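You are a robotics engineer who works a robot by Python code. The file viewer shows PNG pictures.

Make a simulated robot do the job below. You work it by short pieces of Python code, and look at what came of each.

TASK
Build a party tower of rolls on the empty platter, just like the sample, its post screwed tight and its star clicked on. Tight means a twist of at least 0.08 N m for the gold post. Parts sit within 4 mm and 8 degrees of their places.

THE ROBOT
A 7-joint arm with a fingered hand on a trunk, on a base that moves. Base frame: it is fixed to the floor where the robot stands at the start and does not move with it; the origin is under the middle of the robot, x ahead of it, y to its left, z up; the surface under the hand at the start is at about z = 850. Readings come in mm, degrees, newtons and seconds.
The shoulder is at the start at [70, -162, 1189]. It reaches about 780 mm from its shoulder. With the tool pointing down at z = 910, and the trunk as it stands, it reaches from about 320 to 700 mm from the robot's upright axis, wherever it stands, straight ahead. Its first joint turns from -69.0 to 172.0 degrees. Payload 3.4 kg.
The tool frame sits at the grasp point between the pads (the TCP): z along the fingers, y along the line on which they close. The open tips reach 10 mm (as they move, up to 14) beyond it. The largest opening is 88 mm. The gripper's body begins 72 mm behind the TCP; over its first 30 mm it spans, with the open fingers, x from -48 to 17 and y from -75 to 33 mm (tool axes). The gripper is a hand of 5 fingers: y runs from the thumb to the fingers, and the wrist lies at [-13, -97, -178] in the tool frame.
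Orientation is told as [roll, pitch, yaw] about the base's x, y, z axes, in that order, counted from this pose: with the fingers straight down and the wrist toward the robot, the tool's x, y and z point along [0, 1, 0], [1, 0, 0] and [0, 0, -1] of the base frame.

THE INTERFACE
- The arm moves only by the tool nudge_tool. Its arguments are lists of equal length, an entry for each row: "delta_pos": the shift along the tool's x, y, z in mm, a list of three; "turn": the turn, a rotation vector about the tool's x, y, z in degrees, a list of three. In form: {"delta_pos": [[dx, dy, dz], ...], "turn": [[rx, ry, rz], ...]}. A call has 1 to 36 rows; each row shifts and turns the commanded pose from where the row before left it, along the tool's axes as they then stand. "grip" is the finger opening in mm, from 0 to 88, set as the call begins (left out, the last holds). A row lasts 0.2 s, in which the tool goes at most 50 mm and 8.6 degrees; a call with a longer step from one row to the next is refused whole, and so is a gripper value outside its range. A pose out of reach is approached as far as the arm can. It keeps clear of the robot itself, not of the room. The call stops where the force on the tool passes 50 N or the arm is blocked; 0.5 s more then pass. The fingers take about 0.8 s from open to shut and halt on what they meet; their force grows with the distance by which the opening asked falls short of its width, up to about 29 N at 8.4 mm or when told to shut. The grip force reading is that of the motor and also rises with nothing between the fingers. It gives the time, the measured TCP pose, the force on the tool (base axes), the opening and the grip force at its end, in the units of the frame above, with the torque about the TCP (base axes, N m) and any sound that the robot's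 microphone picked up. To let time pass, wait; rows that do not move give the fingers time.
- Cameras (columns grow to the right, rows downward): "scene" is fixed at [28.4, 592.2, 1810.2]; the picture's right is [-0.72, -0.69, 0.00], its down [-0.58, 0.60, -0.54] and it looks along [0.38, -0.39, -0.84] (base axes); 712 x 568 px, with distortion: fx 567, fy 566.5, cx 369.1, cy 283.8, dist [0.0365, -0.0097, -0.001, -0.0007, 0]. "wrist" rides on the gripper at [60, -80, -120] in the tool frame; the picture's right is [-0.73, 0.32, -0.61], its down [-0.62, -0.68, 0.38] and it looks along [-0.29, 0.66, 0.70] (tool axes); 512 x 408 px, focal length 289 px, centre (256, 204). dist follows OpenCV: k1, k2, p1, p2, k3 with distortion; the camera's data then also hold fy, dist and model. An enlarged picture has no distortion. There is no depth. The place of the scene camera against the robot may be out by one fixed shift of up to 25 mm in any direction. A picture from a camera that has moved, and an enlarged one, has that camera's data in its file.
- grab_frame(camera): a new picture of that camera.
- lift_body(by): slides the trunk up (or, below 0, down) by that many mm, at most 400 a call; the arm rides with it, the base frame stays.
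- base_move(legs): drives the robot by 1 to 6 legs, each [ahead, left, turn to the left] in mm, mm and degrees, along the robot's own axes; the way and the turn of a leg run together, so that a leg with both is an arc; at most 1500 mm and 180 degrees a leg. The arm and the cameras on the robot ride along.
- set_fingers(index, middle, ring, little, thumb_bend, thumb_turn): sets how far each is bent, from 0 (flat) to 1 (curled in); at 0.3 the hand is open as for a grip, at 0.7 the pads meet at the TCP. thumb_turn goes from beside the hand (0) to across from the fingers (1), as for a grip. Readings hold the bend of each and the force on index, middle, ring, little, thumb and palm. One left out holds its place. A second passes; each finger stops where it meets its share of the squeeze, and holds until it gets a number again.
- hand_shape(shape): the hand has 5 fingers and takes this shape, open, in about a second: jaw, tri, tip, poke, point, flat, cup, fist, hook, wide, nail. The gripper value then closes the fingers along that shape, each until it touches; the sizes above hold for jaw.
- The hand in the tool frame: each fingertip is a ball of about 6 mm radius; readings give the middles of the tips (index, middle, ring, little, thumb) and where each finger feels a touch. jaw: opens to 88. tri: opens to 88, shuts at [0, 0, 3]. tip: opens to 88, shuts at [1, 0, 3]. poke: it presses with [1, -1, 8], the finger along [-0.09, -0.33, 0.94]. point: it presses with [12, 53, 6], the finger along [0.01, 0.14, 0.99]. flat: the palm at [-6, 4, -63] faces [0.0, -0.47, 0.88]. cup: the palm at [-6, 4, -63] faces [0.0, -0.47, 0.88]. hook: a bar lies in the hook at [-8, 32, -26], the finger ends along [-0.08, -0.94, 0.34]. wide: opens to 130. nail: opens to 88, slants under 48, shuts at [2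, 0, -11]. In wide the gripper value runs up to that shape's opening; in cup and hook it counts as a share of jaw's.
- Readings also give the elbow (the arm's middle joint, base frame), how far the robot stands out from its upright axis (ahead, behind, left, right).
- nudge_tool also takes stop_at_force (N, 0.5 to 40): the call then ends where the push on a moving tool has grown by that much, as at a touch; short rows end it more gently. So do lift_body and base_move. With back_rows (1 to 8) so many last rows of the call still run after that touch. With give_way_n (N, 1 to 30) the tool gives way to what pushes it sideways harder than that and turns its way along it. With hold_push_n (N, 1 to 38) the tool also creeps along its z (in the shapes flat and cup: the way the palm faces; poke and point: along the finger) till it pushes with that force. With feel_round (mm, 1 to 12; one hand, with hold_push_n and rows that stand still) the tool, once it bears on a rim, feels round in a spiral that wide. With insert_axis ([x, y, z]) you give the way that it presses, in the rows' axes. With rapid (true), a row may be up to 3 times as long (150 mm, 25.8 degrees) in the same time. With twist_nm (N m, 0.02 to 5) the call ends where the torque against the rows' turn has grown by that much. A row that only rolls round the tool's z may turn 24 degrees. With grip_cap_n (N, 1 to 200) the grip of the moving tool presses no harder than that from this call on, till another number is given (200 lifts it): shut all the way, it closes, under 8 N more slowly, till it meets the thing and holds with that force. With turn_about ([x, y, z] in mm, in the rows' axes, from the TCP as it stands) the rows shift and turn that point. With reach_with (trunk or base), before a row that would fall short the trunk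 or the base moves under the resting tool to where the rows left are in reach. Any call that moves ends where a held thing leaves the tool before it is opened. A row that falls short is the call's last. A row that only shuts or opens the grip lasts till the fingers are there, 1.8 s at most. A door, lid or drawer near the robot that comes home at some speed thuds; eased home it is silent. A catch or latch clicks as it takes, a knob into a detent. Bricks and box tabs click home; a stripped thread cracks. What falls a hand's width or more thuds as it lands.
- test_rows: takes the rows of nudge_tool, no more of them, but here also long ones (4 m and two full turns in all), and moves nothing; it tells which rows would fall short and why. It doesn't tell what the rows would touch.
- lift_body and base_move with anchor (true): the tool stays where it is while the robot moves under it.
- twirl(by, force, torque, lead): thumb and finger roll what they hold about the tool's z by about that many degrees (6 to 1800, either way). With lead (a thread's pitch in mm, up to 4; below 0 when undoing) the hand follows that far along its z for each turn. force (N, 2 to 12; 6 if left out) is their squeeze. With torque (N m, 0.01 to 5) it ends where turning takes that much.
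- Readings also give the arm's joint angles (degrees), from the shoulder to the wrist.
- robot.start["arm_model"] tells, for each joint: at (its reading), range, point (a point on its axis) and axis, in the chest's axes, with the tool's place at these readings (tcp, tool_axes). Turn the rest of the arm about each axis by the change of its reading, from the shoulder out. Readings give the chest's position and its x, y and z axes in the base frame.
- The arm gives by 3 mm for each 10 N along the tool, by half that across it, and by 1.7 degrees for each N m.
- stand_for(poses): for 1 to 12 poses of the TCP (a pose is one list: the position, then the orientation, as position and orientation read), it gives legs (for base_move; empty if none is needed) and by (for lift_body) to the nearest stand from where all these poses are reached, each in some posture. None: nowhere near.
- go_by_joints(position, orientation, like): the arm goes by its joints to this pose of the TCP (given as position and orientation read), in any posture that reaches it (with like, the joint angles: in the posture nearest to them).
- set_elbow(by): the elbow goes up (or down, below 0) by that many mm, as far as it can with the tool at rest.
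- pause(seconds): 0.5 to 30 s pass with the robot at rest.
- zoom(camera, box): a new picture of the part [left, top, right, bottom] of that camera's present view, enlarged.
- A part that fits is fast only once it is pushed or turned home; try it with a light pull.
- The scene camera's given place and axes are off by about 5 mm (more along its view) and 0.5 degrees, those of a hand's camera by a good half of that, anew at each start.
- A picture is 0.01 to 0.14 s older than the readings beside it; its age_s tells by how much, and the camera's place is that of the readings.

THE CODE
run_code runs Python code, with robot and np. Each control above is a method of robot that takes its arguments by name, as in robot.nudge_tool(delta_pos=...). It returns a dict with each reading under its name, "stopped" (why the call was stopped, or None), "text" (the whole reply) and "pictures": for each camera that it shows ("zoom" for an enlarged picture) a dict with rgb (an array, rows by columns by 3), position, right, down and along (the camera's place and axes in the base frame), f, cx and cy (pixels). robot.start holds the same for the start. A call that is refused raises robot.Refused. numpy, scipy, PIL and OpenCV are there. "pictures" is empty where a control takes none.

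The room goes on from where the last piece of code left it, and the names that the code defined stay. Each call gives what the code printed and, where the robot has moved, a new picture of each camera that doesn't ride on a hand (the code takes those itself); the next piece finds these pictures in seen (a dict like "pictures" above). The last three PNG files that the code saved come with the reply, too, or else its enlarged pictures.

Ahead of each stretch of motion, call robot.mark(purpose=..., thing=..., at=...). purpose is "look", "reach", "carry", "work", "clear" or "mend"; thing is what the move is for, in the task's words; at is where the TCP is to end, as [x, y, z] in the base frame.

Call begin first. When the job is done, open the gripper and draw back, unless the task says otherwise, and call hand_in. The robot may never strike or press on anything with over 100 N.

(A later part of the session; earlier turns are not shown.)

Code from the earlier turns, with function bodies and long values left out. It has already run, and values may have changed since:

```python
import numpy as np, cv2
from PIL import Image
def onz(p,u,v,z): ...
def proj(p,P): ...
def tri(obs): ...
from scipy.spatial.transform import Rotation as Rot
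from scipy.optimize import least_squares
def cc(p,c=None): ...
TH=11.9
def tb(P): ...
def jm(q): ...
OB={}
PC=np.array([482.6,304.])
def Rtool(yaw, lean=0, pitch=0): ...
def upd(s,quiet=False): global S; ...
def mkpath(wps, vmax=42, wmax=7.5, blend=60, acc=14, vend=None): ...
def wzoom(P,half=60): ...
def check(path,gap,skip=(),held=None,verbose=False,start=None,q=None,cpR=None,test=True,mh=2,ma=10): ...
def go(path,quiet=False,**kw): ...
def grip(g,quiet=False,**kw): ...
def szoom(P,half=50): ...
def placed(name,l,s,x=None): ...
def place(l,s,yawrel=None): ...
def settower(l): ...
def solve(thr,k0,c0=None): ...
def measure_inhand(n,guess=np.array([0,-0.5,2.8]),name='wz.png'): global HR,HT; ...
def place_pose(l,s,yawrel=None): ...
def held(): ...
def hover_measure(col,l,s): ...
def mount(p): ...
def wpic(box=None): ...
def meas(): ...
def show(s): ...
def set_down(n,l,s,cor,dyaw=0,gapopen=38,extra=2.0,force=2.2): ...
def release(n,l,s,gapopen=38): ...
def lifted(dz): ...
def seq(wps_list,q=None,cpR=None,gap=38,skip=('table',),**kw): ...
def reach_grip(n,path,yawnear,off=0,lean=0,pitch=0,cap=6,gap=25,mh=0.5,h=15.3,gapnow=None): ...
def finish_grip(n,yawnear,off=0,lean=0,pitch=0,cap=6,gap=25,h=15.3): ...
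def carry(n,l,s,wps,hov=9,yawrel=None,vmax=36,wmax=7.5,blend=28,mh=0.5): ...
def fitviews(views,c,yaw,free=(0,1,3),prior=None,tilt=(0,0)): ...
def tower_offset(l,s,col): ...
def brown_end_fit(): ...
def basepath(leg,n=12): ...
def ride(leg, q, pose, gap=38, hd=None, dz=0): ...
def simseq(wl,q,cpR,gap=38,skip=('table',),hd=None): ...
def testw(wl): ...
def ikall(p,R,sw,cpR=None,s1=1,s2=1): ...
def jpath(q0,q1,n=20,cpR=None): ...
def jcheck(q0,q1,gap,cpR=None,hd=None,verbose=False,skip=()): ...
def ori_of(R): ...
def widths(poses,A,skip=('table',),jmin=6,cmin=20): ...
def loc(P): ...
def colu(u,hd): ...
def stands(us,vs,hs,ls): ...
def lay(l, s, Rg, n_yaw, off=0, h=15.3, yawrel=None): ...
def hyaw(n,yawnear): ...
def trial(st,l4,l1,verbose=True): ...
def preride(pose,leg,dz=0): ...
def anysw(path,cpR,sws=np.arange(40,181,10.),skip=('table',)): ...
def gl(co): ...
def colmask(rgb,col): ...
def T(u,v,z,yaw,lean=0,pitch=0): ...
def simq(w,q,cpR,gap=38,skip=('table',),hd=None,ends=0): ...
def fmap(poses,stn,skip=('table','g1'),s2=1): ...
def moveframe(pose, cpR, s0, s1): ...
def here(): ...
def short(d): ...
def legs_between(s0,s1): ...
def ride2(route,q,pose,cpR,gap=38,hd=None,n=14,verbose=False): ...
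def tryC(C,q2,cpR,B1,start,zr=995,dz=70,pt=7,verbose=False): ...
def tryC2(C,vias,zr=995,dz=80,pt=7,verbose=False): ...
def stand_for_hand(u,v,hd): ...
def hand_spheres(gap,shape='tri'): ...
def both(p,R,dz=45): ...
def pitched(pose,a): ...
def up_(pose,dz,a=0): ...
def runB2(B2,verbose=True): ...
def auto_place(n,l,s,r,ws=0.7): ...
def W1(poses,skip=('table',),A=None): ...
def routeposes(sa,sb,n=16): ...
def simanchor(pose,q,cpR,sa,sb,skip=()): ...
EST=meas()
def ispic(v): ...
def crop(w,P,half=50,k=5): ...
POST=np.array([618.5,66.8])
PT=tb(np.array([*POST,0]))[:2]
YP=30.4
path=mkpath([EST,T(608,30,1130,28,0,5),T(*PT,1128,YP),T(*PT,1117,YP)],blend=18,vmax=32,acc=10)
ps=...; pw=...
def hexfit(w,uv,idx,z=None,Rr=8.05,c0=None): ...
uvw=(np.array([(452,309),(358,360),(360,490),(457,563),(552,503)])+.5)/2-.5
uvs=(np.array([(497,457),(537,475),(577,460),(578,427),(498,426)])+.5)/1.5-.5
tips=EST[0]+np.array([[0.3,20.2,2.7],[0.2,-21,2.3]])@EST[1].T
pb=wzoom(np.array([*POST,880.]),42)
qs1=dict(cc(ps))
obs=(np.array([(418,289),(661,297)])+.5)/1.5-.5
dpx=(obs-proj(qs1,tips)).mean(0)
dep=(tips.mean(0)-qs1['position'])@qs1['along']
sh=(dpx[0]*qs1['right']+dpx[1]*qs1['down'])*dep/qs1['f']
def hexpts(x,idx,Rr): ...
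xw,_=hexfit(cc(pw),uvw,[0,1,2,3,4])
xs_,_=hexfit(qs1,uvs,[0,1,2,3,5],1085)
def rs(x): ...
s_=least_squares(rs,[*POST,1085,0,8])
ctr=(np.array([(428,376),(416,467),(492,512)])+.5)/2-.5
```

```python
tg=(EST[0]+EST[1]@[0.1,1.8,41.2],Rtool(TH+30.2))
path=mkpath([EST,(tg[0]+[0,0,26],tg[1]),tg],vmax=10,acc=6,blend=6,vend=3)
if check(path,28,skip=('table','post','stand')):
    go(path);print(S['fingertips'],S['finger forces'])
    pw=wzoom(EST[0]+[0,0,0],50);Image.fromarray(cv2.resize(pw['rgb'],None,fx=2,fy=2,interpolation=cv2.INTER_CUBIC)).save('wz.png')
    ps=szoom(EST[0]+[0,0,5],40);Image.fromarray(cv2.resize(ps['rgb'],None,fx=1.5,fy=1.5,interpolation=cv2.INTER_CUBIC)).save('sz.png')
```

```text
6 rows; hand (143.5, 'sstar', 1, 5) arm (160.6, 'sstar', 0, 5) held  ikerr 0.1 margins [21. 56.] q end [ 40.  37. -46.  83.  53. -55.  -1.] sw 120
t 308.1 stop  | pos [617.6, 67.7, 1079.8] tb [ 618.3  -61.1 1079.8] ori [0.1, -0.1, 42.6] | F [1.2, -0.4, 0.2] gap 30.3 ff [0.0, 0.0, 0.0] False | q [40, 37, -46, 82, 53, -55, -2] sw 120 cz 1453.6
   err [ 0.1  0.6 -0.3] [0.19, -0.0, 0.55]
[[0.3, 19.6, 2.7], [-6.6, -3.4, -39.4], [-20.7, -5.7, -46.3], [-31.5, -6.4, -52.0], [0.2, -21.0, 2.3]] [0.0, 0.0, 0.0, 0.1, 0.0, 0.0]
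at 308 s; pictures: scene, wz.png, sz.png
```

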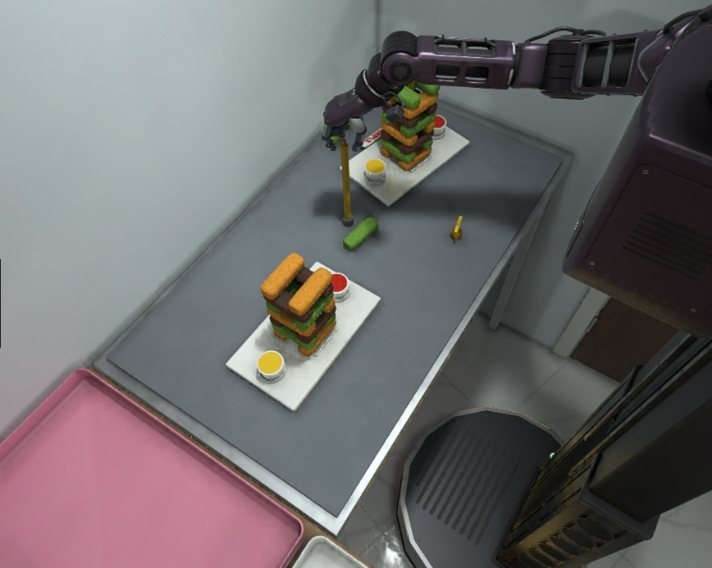

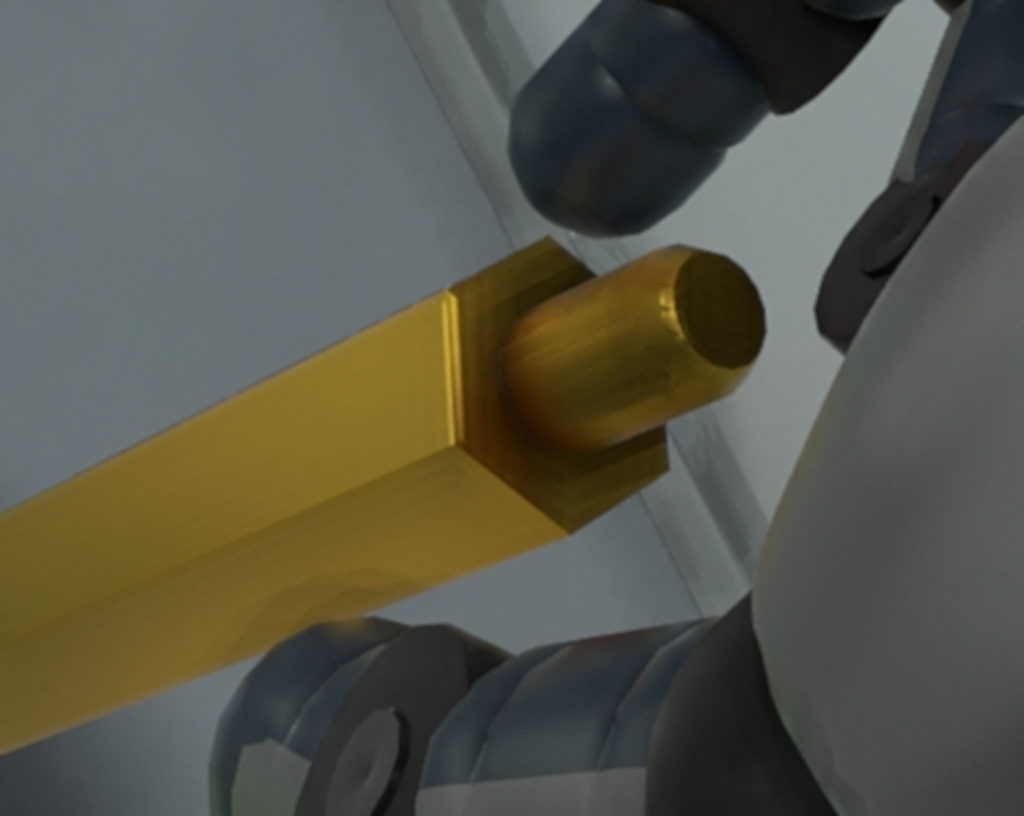

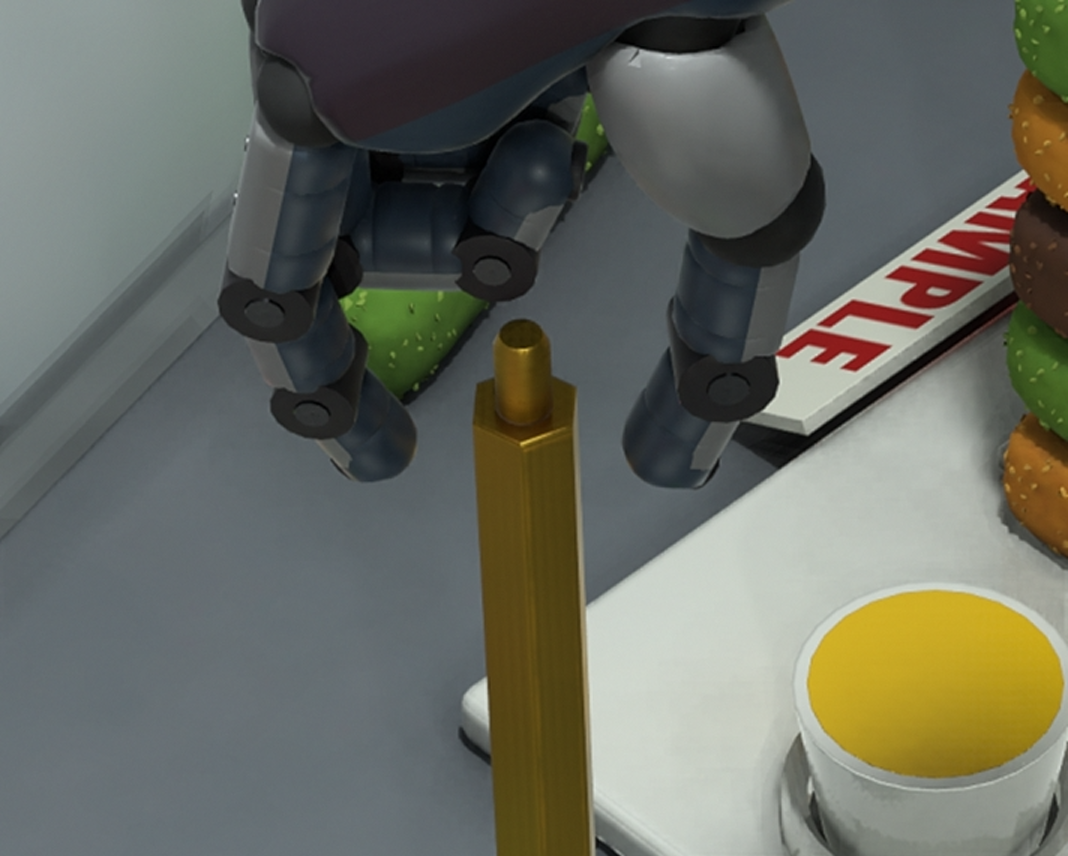

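```python
def post_in_hand(pw,ps,uvw,uvs,tipsobs,tipsT,idxw=(0,1,2,3,4),idxs=(0,1,2,3,5)):
    uvw=(np.array(uvw)+.5)/2-.5;uvs=(np.array(uvs)+.5)/1.5-.5;tips=EST[0]+np.array(tipsT)@EST[1].T
    qs1=dict(cc(ps));obs=(np.array(tipsobs)+.5)/1.5-.5
    dpx=(obs-proj(qs1,tips)).mean(0);dep=(tips.mean(0)-qs1['position'])@qs1['along'];sh=(dpx[0]*qs1['right']+dpx[1]*qs1['down'])*dep/qs1['f'];qs1['position']=qs1['position']-sh
    xw,_=hexfit(cc(pw),uvw,list(idxw),c0=EST[0]);xs_,_=hexfit(qs1,uvs,list(idxs),EST[0][2]+5,c0=EST[0])
    def rs(x): return np.r_[((proj(cc(pw),hexpts([*x[:3],xw[3]+x[3]],idxw,x[4]))-uvw)*150/pw['f']).ravel(),((proj(qs1,hexpts([*x[:3],xs_[3]+x[3]],idxs,x[4]))-uvs)*dep/ps['f']).ravel()]
    s_=least_squares(rs,[*EST[0],0,8]);print('shift',sh,s_.x.round(2),np.abs(s_.fun).max().round(2),'tool',(s_.x[:3]-EST[0])@EST[1],'wrist only',(xw[:3]-EST[0])@EST[1],'flats',round((xw[3]+30-TH)%60,1));return s_.x
x=post_in_hand(pw,ps,[(550,236),(448,290),(455,447),(570,534),(669,470)],[(473,421),(524,446),(573,426),(576,386),(476,385)],[(372,436),(668,444)],[[0.3,20.2,2.7],[0.2,-21,2.3]])
pb=wzoom(np.array([*POST,880.]),42);Image.fromarray(cv2.resize(pb['rgb'],None,fx=2,fy=2,interpolation=cv2.INTER_CUBIC)).save('wz.png');PB0=pb;E0=EST
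```

```text
shift [ 4.  -1.   2.2] [ 615.2   67.3 1085.1    0.5    7.9] 0.66 tool [ 1.5 -1.2 -6. ] wrist only [-0.1  0.9 -3.9] flats 29.5
at 308 s; pictures: wz.png
```

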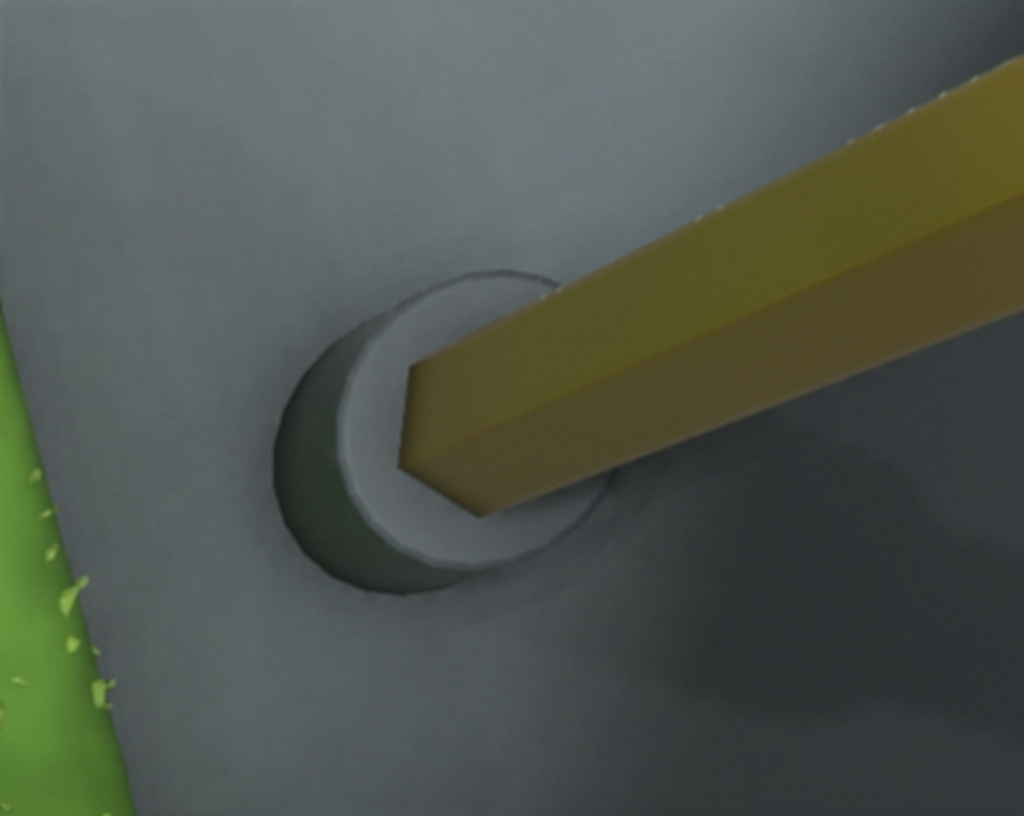

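```python
ctr=(np.array([(411,366),(399,467),(480,518)])+.5)/2-.5
P3=np.array([onz(cc(PB0),u,v,EST[0][2]-199.7) for u,v in ctr]);c_=P3[0]+P3[2]-P3[1];HB0=(c_-EST[0])@EST[1];print('hex bottom in tool, post standing',HB0,np.linalg.norm(P3[0]-P3[2]).round(2))
grip(9,grip_cap_n=7);print(S['fingertips'],S['torque'])
pw=wzoom(EST[0]+[0,0,0],50);Image.fromarray(cv2.resize(pw['rgb'],None,fx=2,fy=2,interpolation=cv2.INTER_CUBIC)).save('wz.png')
ps=szoom(EST[0]+[0,0,5],40);Image.fromarray(cv2.resize(ps['rgb'],None,fx=1.5,fy=1.5,interpolation=cv2.INTER_CUBIC)).save('sz.png')
```

```text
hex bottom in tool, post standing [ -0.1  -0.9 199.7] 13.77
t 309.6 stop  | pos [617.5, 67.6, 1079.8] tb [ 618.2  -61.2 1079.8] ori [0.1, -0.1, 42.6] | F [0.1, 0.1, 0.3] gap 13.8 ff [2.4, 0.0, 2.4] False | q [40, 37, -46, 82, 53, -55, -2] sw 120 cz 1453.6
    mean force [-0.08, -0.16, -0.14]
    touch [[2.3, 6.5, 2.9], None, None, None, [1.5, -9.3, 1.6]]
[[1.4, 11.6, 3.7], [-6.5, -2.5, -44.1], [-20.8, -5.3, -50.2], [-30.2, -6.9, -54.8], [0.0, -14.0, 2.3]] [0.0, -0.02, -0.01]
at 310 s; pictures: scene, wz.png, sz.png
```

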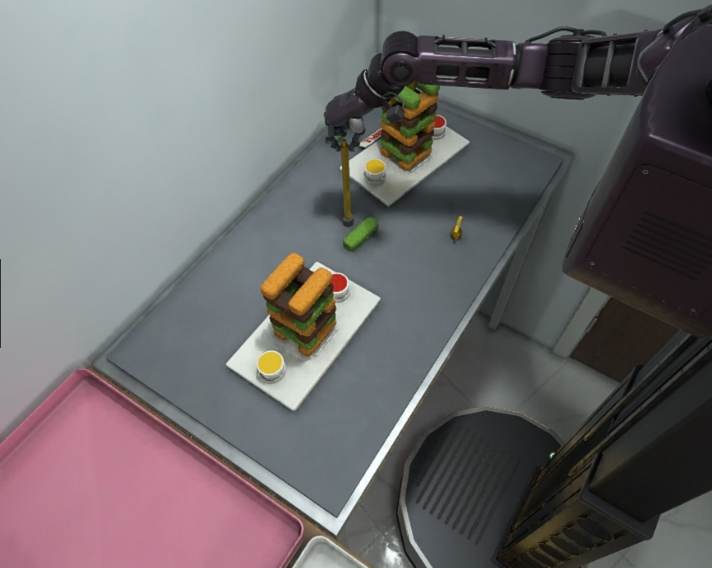

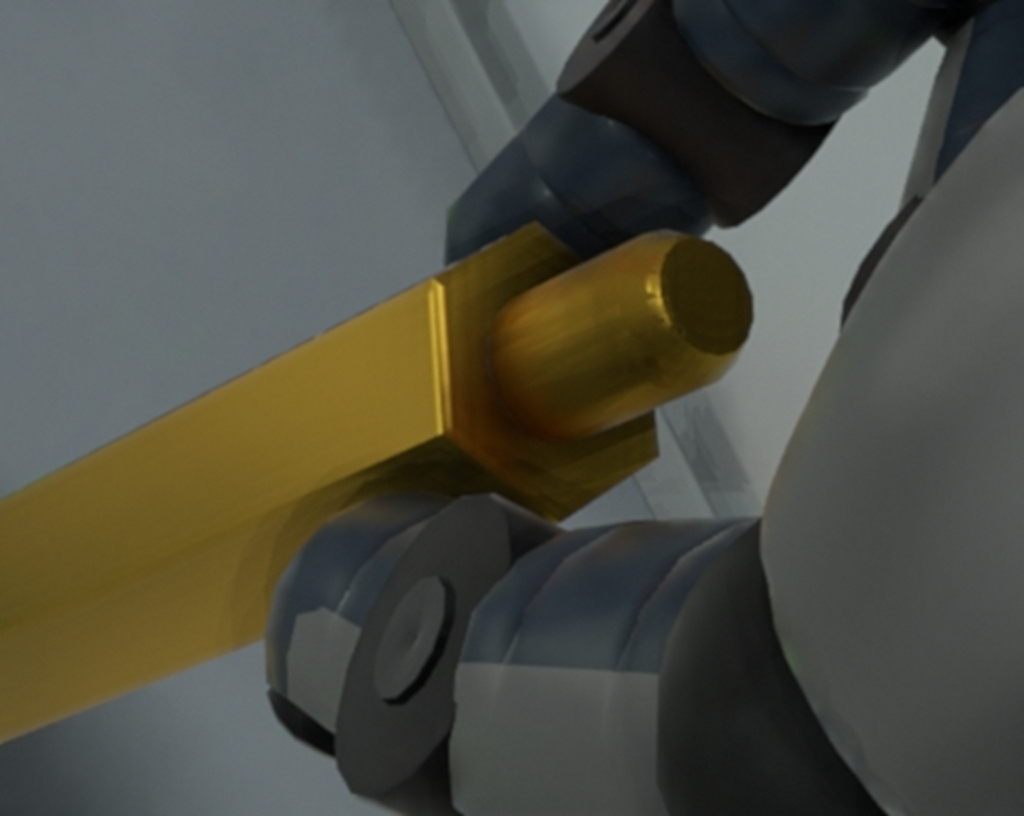

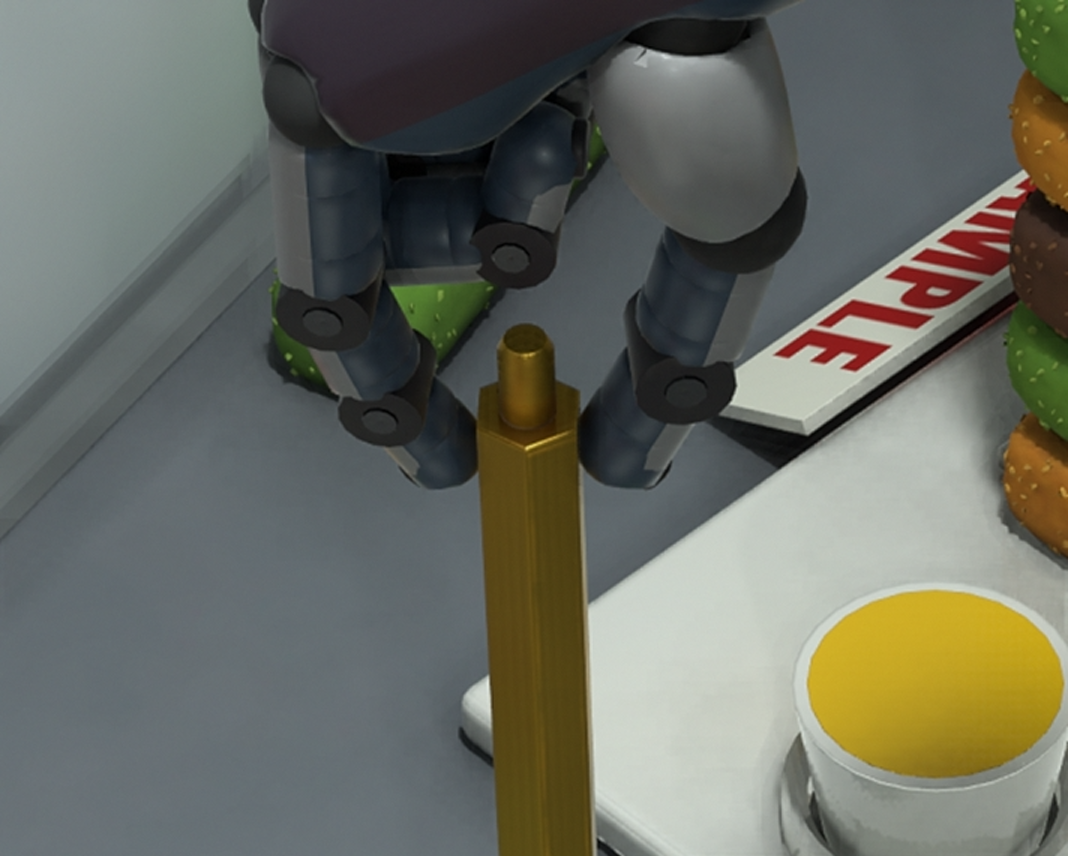

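```python
s=upd(robot.nudge_tool(delta_pos=[[0,0,0]]*2,turn=[[0,0,0]]*2,grip=5,grip_cap_n=8));print(S['fingertips'],S['gripper_force'],S['torque'])
pw=wzoom(EST[0]+[0,0,0],50);Image.fromarray(cv2.resize(pw['rgb'],None,fx=2,fy=2,interpolation=cv2.INTER_CUBIC)).save('wz.png')
ps=szoom(EST[0]+[0,0,5],40);Image.fromarray(cv2.resize(ps['rgb'],None,fx=1.5,fy=1.5,interpolation=cv2.INTER_CUBIC)).save('sz.png')
```

```text
t 310.3 stop  | pos [617.5, 67.7, 1079.9] tb [ 618.2  -61.1 1079.9] ori [0.1, -0.1, 42.6] | F [-0.5, 0.2, -0.8] gap 12.0 ff [2.8, 0.0, 2.7] False | q [40, 37, -46, 82, 53, -55, -2] sw 120 cz 1453.7
    mean force [0.05, 0.3, -0.17]
    touch [[1.6, 6.2, 3.9], None, None, None, [1.7, -9.6, 1.4]]
[[-0.1, 10.5, 3.7], [-6.8, -2.8, -45.4], [-21.8, -5.3, -50.7], [-29.6, -6.6, -56.3], [0.0, -14.0, 2.3]] 3.6 [0.0, 0.01, 0.0]
at 310 s; pictures: scene, wz.png, sz.png
```

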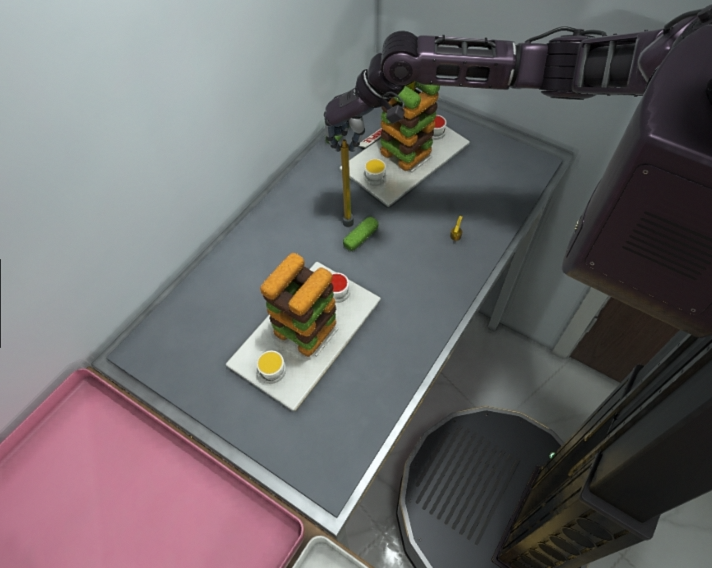

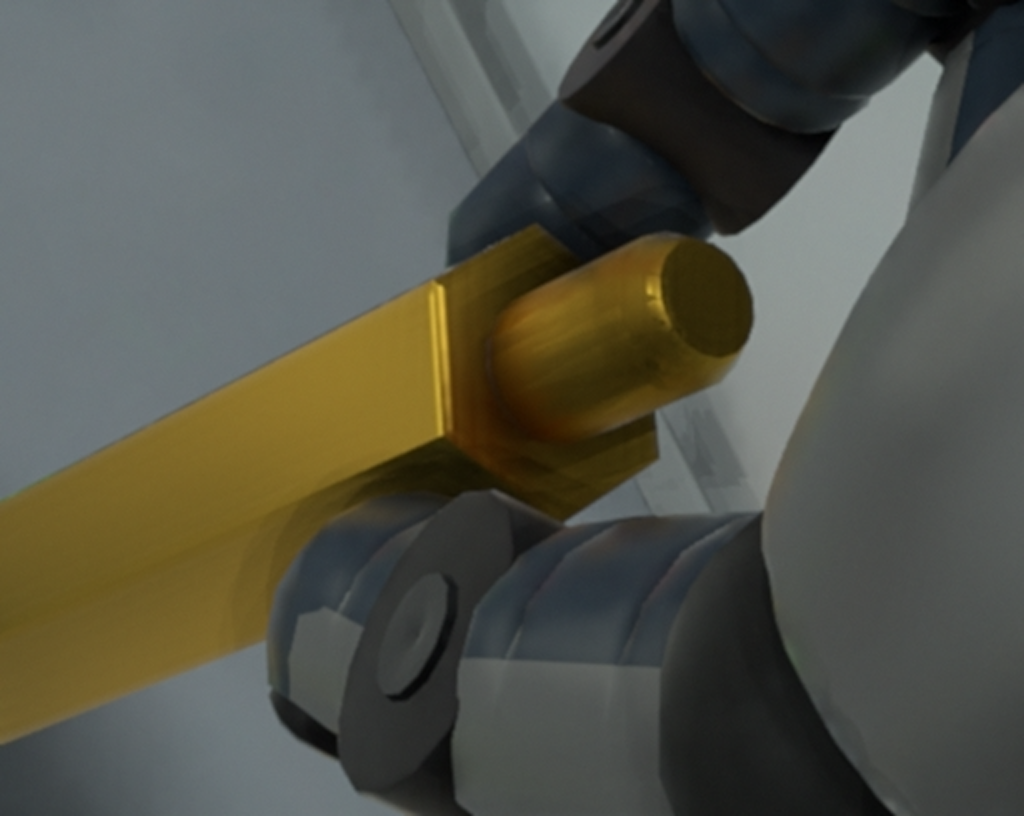

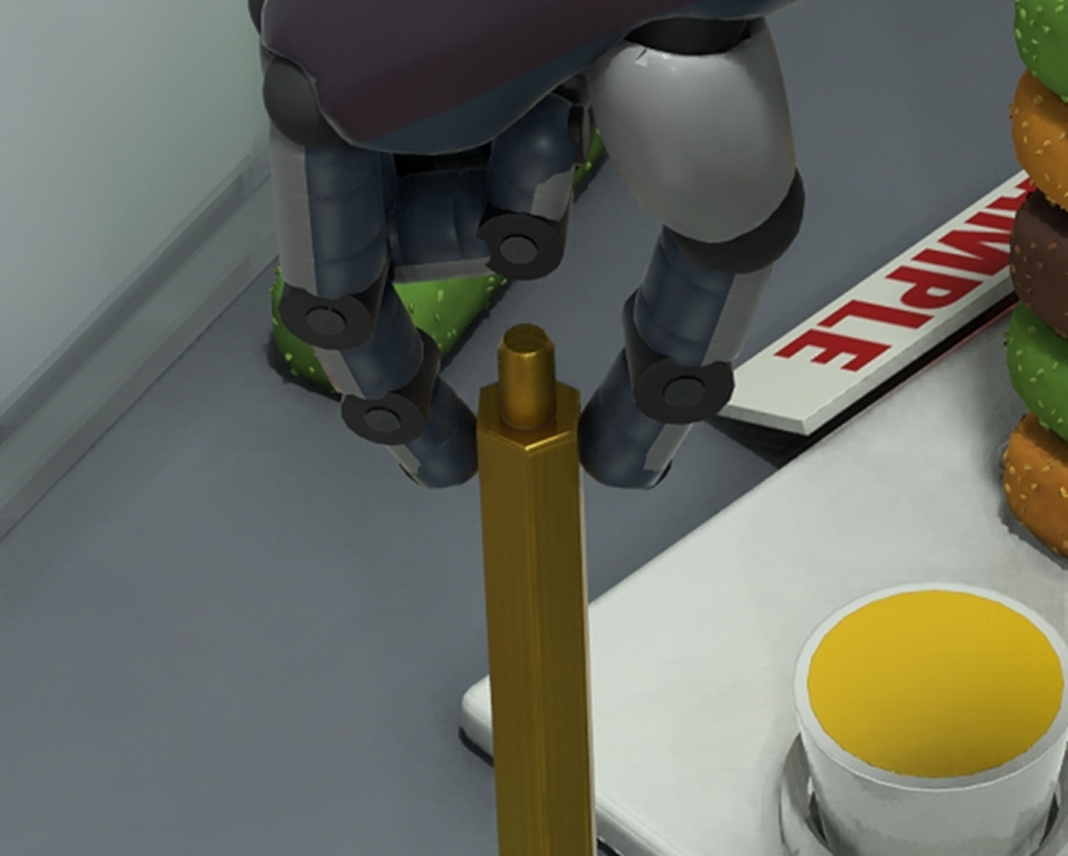

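```python
s=upd(robot.nudge_tool(delta_pos=[[0,0,0]]*2,turn=[[0,0,0]]*2,grip=5,grip_cap_n=15));print(S['fingertips'],S['gripper_force'],S['torque'])
if 4<S['finger forces'][4]<9:
    robot.mark(purpose='carry',thing='gold post',at=[*PC.round(1).tolist(),1095.0])
    go(mkpath([EST,lifted(45)],vmax=5,acc=2.5,vend=3)+[lifted(45)]*3,stop_at_force=6);print(S['fingertips'],S['torque'])
    p=wpic();Image.fromarray(cv2.resize(p['rgb'],None,fx=2,fy=2,interpolation=cv2.INTER_CUBIC)).save('w.png')
    tipg=EST[0]+[0,0,-207]
    pw=wzoom(tipg,42);Image.fromarray(cv2.resize(pw['rgb'],None,fx=2,fy=2,interpolation=cv2.INTER_CUBIC)).save('wz.png')
    ps=szoom(tipg,40);Image.fromarray(cv2.resize(ps['rgb'],None,fx=1.5,fy=1.5,interpolation=cv2.INTER_CUBIC)).save('sz.png')
```

```text
t 311.3 stop stopped in row 2: the held thing left the tool; the commande | pos [617.5, 67.6, 1079.8] tb [ 618.2  -61.2 1079.8] ori [0.1, -0.1, 42.6] | F [-0.2, -0.4, -0.3] gap 7.7 ff [0.0, 0.1, 0.0] False | q [40, 37, -46, 82, 53, -55, -2] sw 120 cz 1453.6
    mean force [-0.19, 0.05, 0.02]
[[1.7, 2.9, 2.2], [-6.4, -2.8, -41.9], [-20.8, -5.7, -49.1], [-31.0, -7.5, -53.9], [0.0, -5.5, 1.3]] 9.6 [0.01, -0.01, -0.01]
at 311 s; pictures: scene
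```

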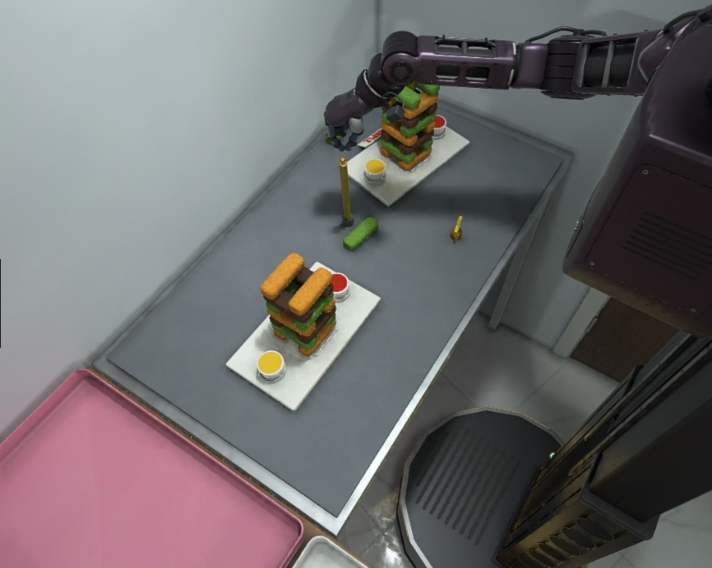

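```python
def sv(p,name,k): Image.fromarray(cv2.resize(p['rgb'],None,fx=k,fy=k,interpolation=cv2.INTER_CUBIC)).save(name)
print(S['text'])
pw0=wpic();sv(pw0,'w.png',2)
ps=szoom(np.array([*POST,990.]),70);sv(ps,'sz.png',1.5)
pb=wzoom(np.array([*POST,880.]),42);sv(pb,'wz.png',2)
```

```text
clock: 311.3
position: [617.5, 67.6, 1079.8]
orientation: [0.1, -0.1, 42.6]
contact_force: [-0.2, -0.4, -0.3]
mean force: [-0.19, 0.05, 0.02]
torque: [0.01, -0.01, -0.01]
finger_gap: 7.7
gripper_force: 9.6
shape: tip
bend: [0.71, 0.95, 0.97, 0.98, 0.66, 1.0]
finger forces: [0.0, 0.1, 0.0, 0.0, 0.0, 0.0]
fingertips: [[1.7, 2.9, 2.2], [-6.4, -2.8, -41.9], [-20.8, -5.7, -49.1], [-31.0, -7.5, -53.9], [0.0, -5.5, 1.3]]
joint angles: [40.0, 36.9, -46.2, 82.3, 52.9, -54.7, -2.3]
elbow: [339.1, -161.9, 1268.4]
joints allow a turn about the tool's z of: [50.0, -60.0]
trunk travel left (down, up): [-940.0, 0.0]
robot x, y, heading: [30.2, 119.1, 11.2]
stands out: [612.0, 261.0, 261.0, 410.0]
chest position: [32.3, 113.7, 1453.6]
chest axes: [[0.9809, 0.1947, -0.0008], [-0.1947, 0.9809, 0.0017], [0.0011, -0.0015, 1.0]]
stopped in row 2: the held thing left the tool; the commanded pose is now the measured one
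at 311 s; pictures: w.png, sz.png, wz.png
```

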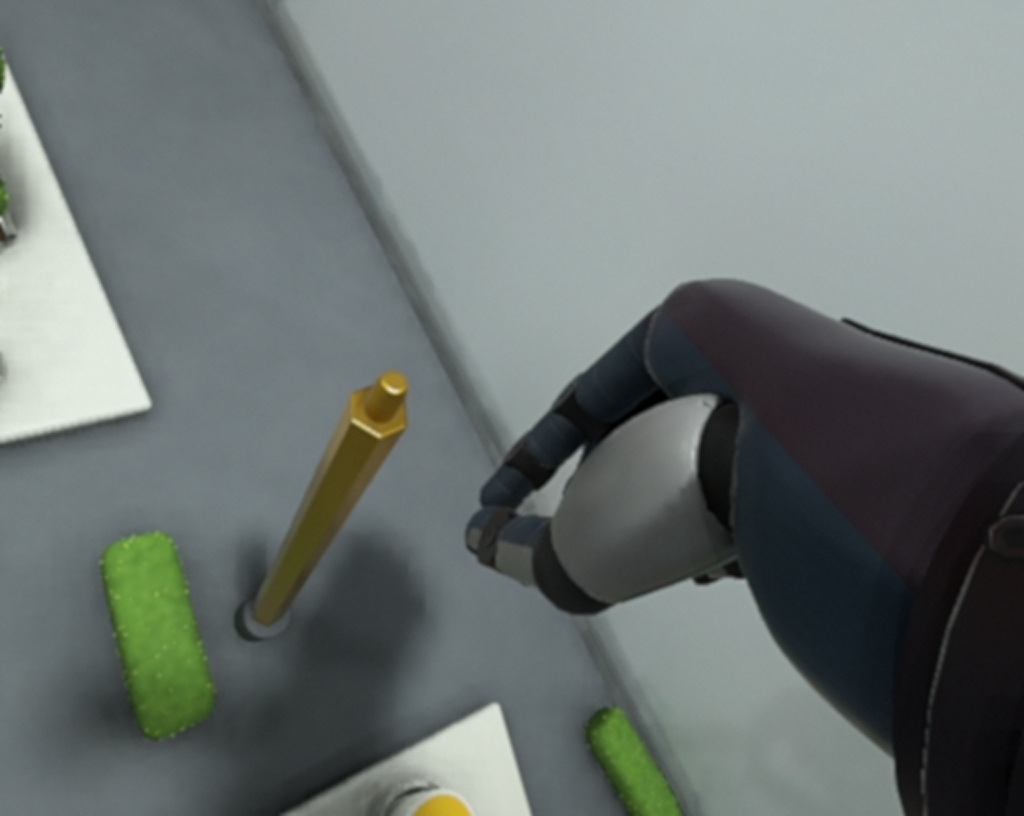

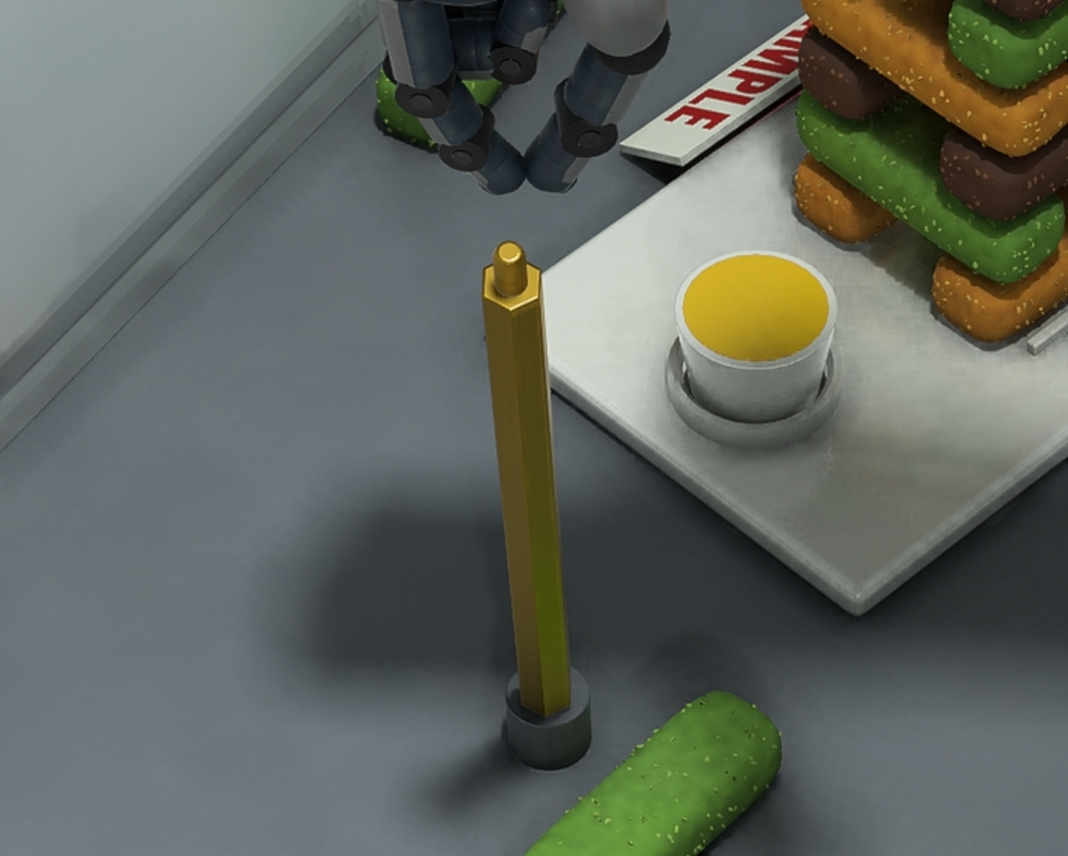

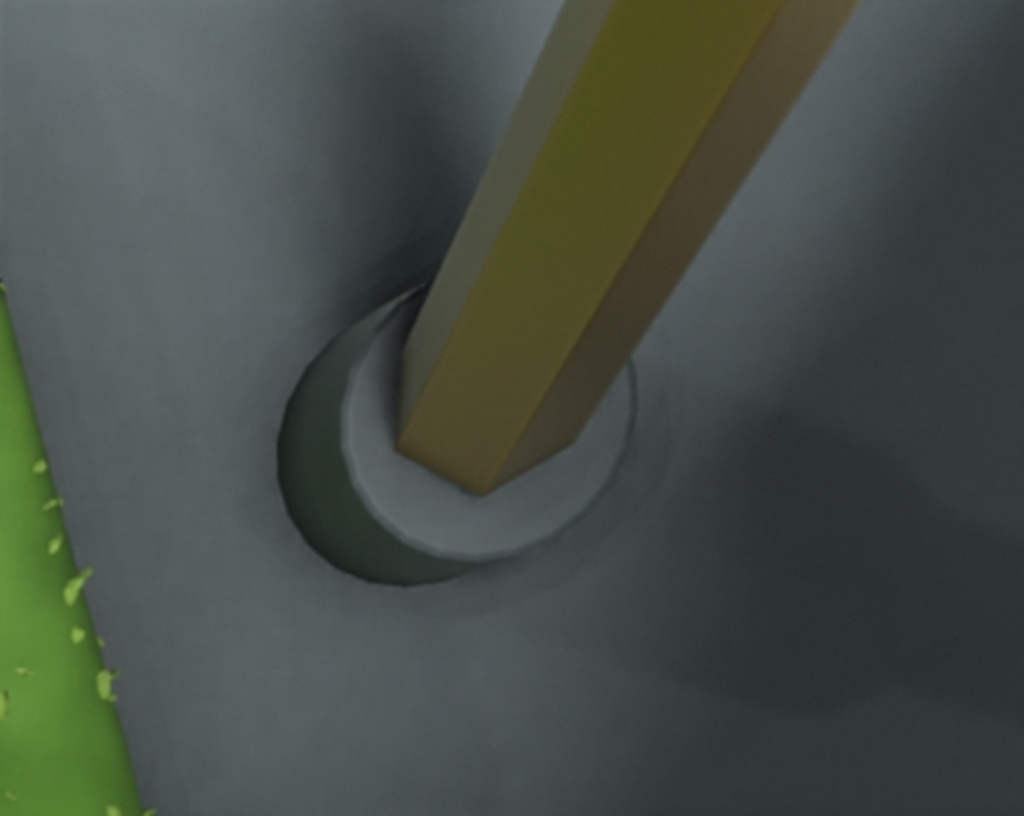

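```python
top0,_=tri([(cc(pw0),378/2,415/2),(cc(ps),512/1.5,287/1.5)]);print(top0,_,(top0-EST[0])@EST[1])
pw=wzoom(top0,42);sv(pw,'wz.png',2);ps=szoom(top0,40);sv(ps,'sz.png',1.5)
```

```text
[ 588.7   97.7 1082.8] [1.23, 1.23] [41.8 -0.3 -3.7]
at 311 s; pictures: wz.png, sz.png
```

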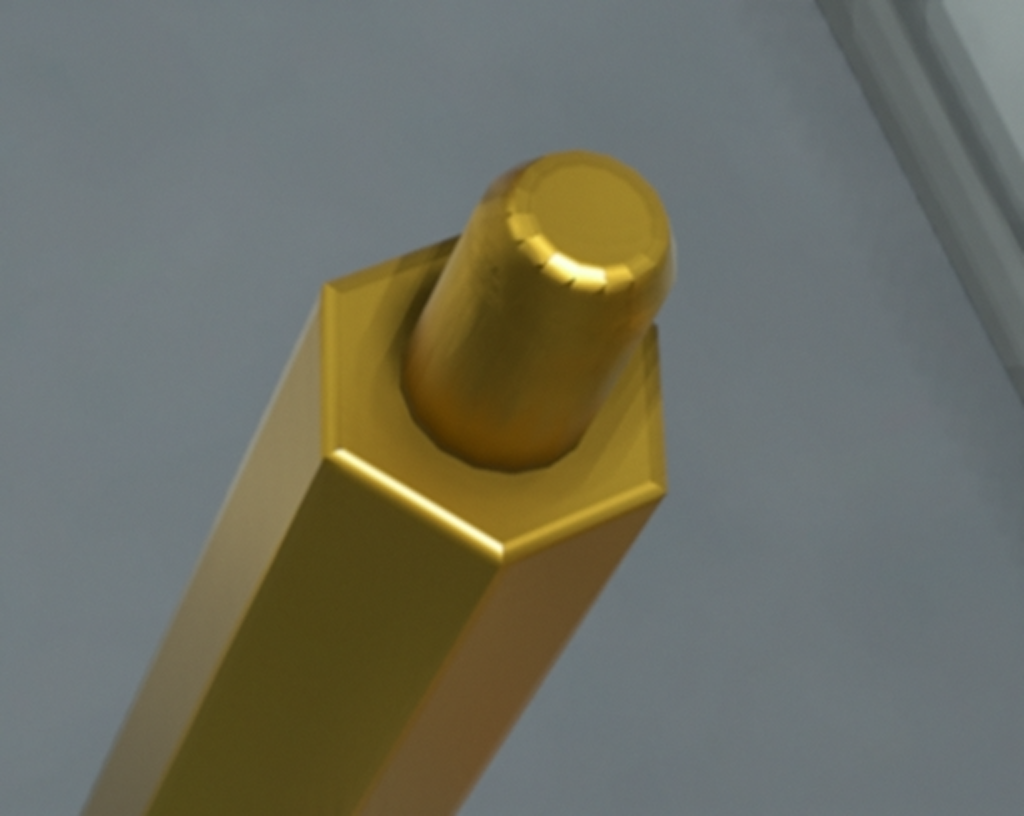

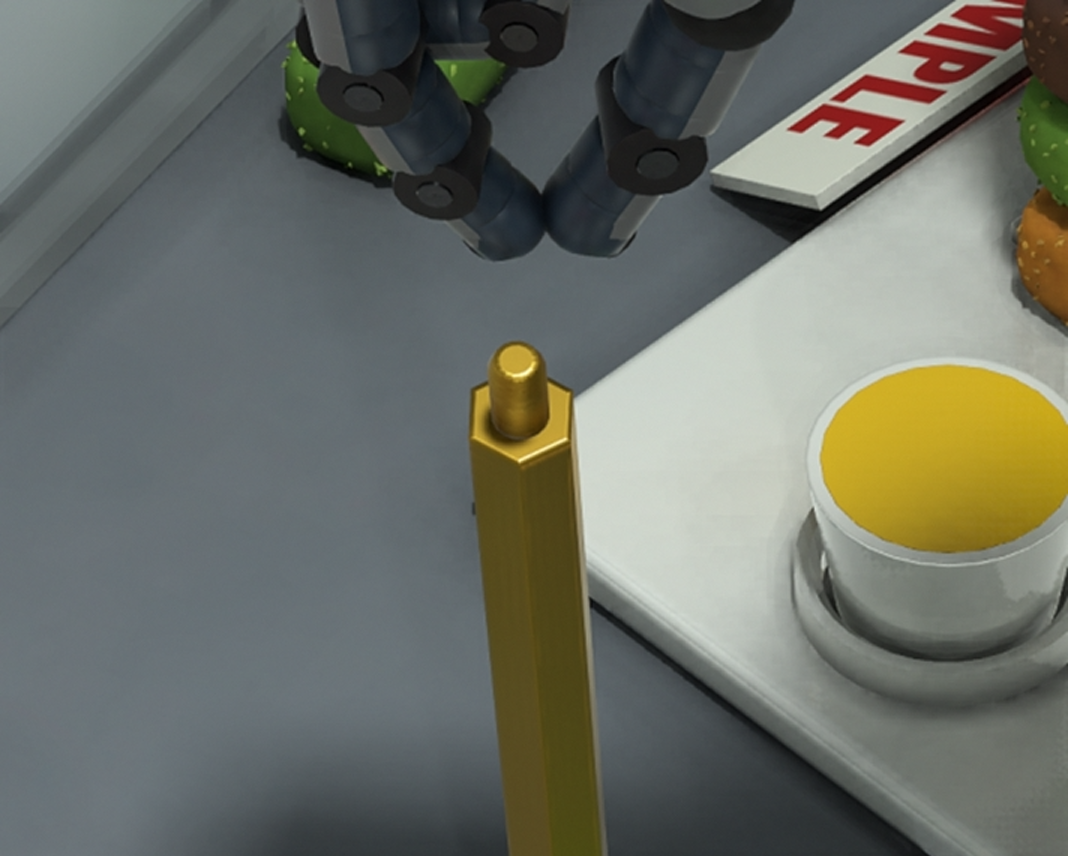

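```python
EST=(0.5*(EST[0]+meas()[0]),EST[1])
def P2px(u,v,k): return (u+.5)/k-.5,(v+.5)/k-.5
qs1=dict(cc(ps));qs1['position']=qs1['position']-np.array([3.5,-0.9,2.0])
qw=dict(cc(pw));qw['position']=qw['position']+(EST[0]-pw['toolP'])
top,er=tri([(qw,*P2px(493.5,389,2)),(qs1,*P2px(521.7,414.7,1.5))]);print(top,er,(top-EST[0])@EST[1])
qb_=dict(cc(pb));qb_['position']=qb_['position']+(EST[0]-pb['toolP'])
a_,b_=[onz(qb_,*P2px(u,v,2),EST[0][2]-198.5) for u,v in((402,352),(574,444))];foot=(a_+b_)/2;print(foot,(foot-EST[0])@EST[1],np.linalg.norm(a_-b_))
ax=(foot-top);print('len',np.linalg.norm(ax));ax/=np.linalg.norm(ax);print('tilt',np.degrees(np.arccos(-ax[2])),ax@EST[1])
def align(R,ax):
    v=np.cross(R[:,2],ax);return Rot.from_rotvec(v/np.linalg.norm(v)*np.arcsin(np.linalg.norm(v))).as_matrix()@R
Rq=align(EST[1],ax);gq=top+ax*14;print(tb(gq),ori_of(Rq))
```

```text
[ 587.1   98.5 1082.8] [0.66, 0.66] [43.4 -1.  -3.8]
[616.3  68.2 880.5] [  1.1  -0.1 198.5] 16.364162338167148
len 206.62798771603272
tilt 11.742355305755588 [-0.2  0.   1. ]
[ 596.3  -27.1 1069.1] [-11.7  -0.3  42.4]
at 311 s; pictures: none, as the robot has not moved
```

```python
OB.pop('post',None)
robot.mark(purpose='mend',thing='gold post',at=gq.round(1).tolist())
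upd(robot.hand_shape(shape='tri'));print(S['fingertips'])
path=mkpath([EST,(gq,Rq)],vmax=10,acc=5,vend=3)
if check(path,60,skip=('table','stand')):
    go(path,grip=34,grip_cap_n=5);print(S['fingertips'],S['finger forces'])
    pw=wzoom(EST[0]+[0,0,4],55);sv(pw,'wz.png',2);ps=szoom(EST[0]+[0,0,8],40);sv(ps,'sz.png',1.5)
```

```text
t 312.2 stop  | pos [617.5, 67.6, 1079.9] tb [ 618.2  -61.2 1079.9] ori [0.1, -0.1, 42.6] | F [0.6, 0.2, -0.2] gap 81.1 ff [0.0, 0.1, 0.1] False | q [40, 37, -46, 82, 53, -55, -2] sw 120 cz 1453.6
[[5.9, 44.0, 5.0], [-8.3, 45.8, 3.6], [-21.7, -6.7, -47.9], [-30.5, -6.3, -53.9], [-0.3, -47.1, 1.3]]
6 rows; hand (148.7, 'sstar', 1, 0) arm (164.6, 'sstar', 0, 0) held  ikerr 0.2 margins [22. 50.] q end [ 35.  34. -50.  94.  29. -59.  12.] sw 122
t 314.0 stop  | pos [589.6, 96.2, 1070.4] tb [ 596.8  -27.4 1070.4] ori [-11.8, -0.5, 42.5] | F [-0.3, -0.5, 0.1] gap 33.5 ff [0.1, 0.0, 0.1] False | q [36, 34, -50, 94, 29, -60, 11] sw 123 cz 1453.6
   err [ 0.  -0.2  0.5] [0.04, -0.1, 0.1]
[[8.4, 23.7, 3.1], [-6.6, 21.6, 2.5], [-21.1, -5.4, -45.2], [-30.2, -6.3, -52.6], [0.1, -23.6, 2.2]] [0.1, 0.0, 0.0, 0.0, 0.1, 0.1]
at 314 s; pictures: scene, wz.png, sz.png
```

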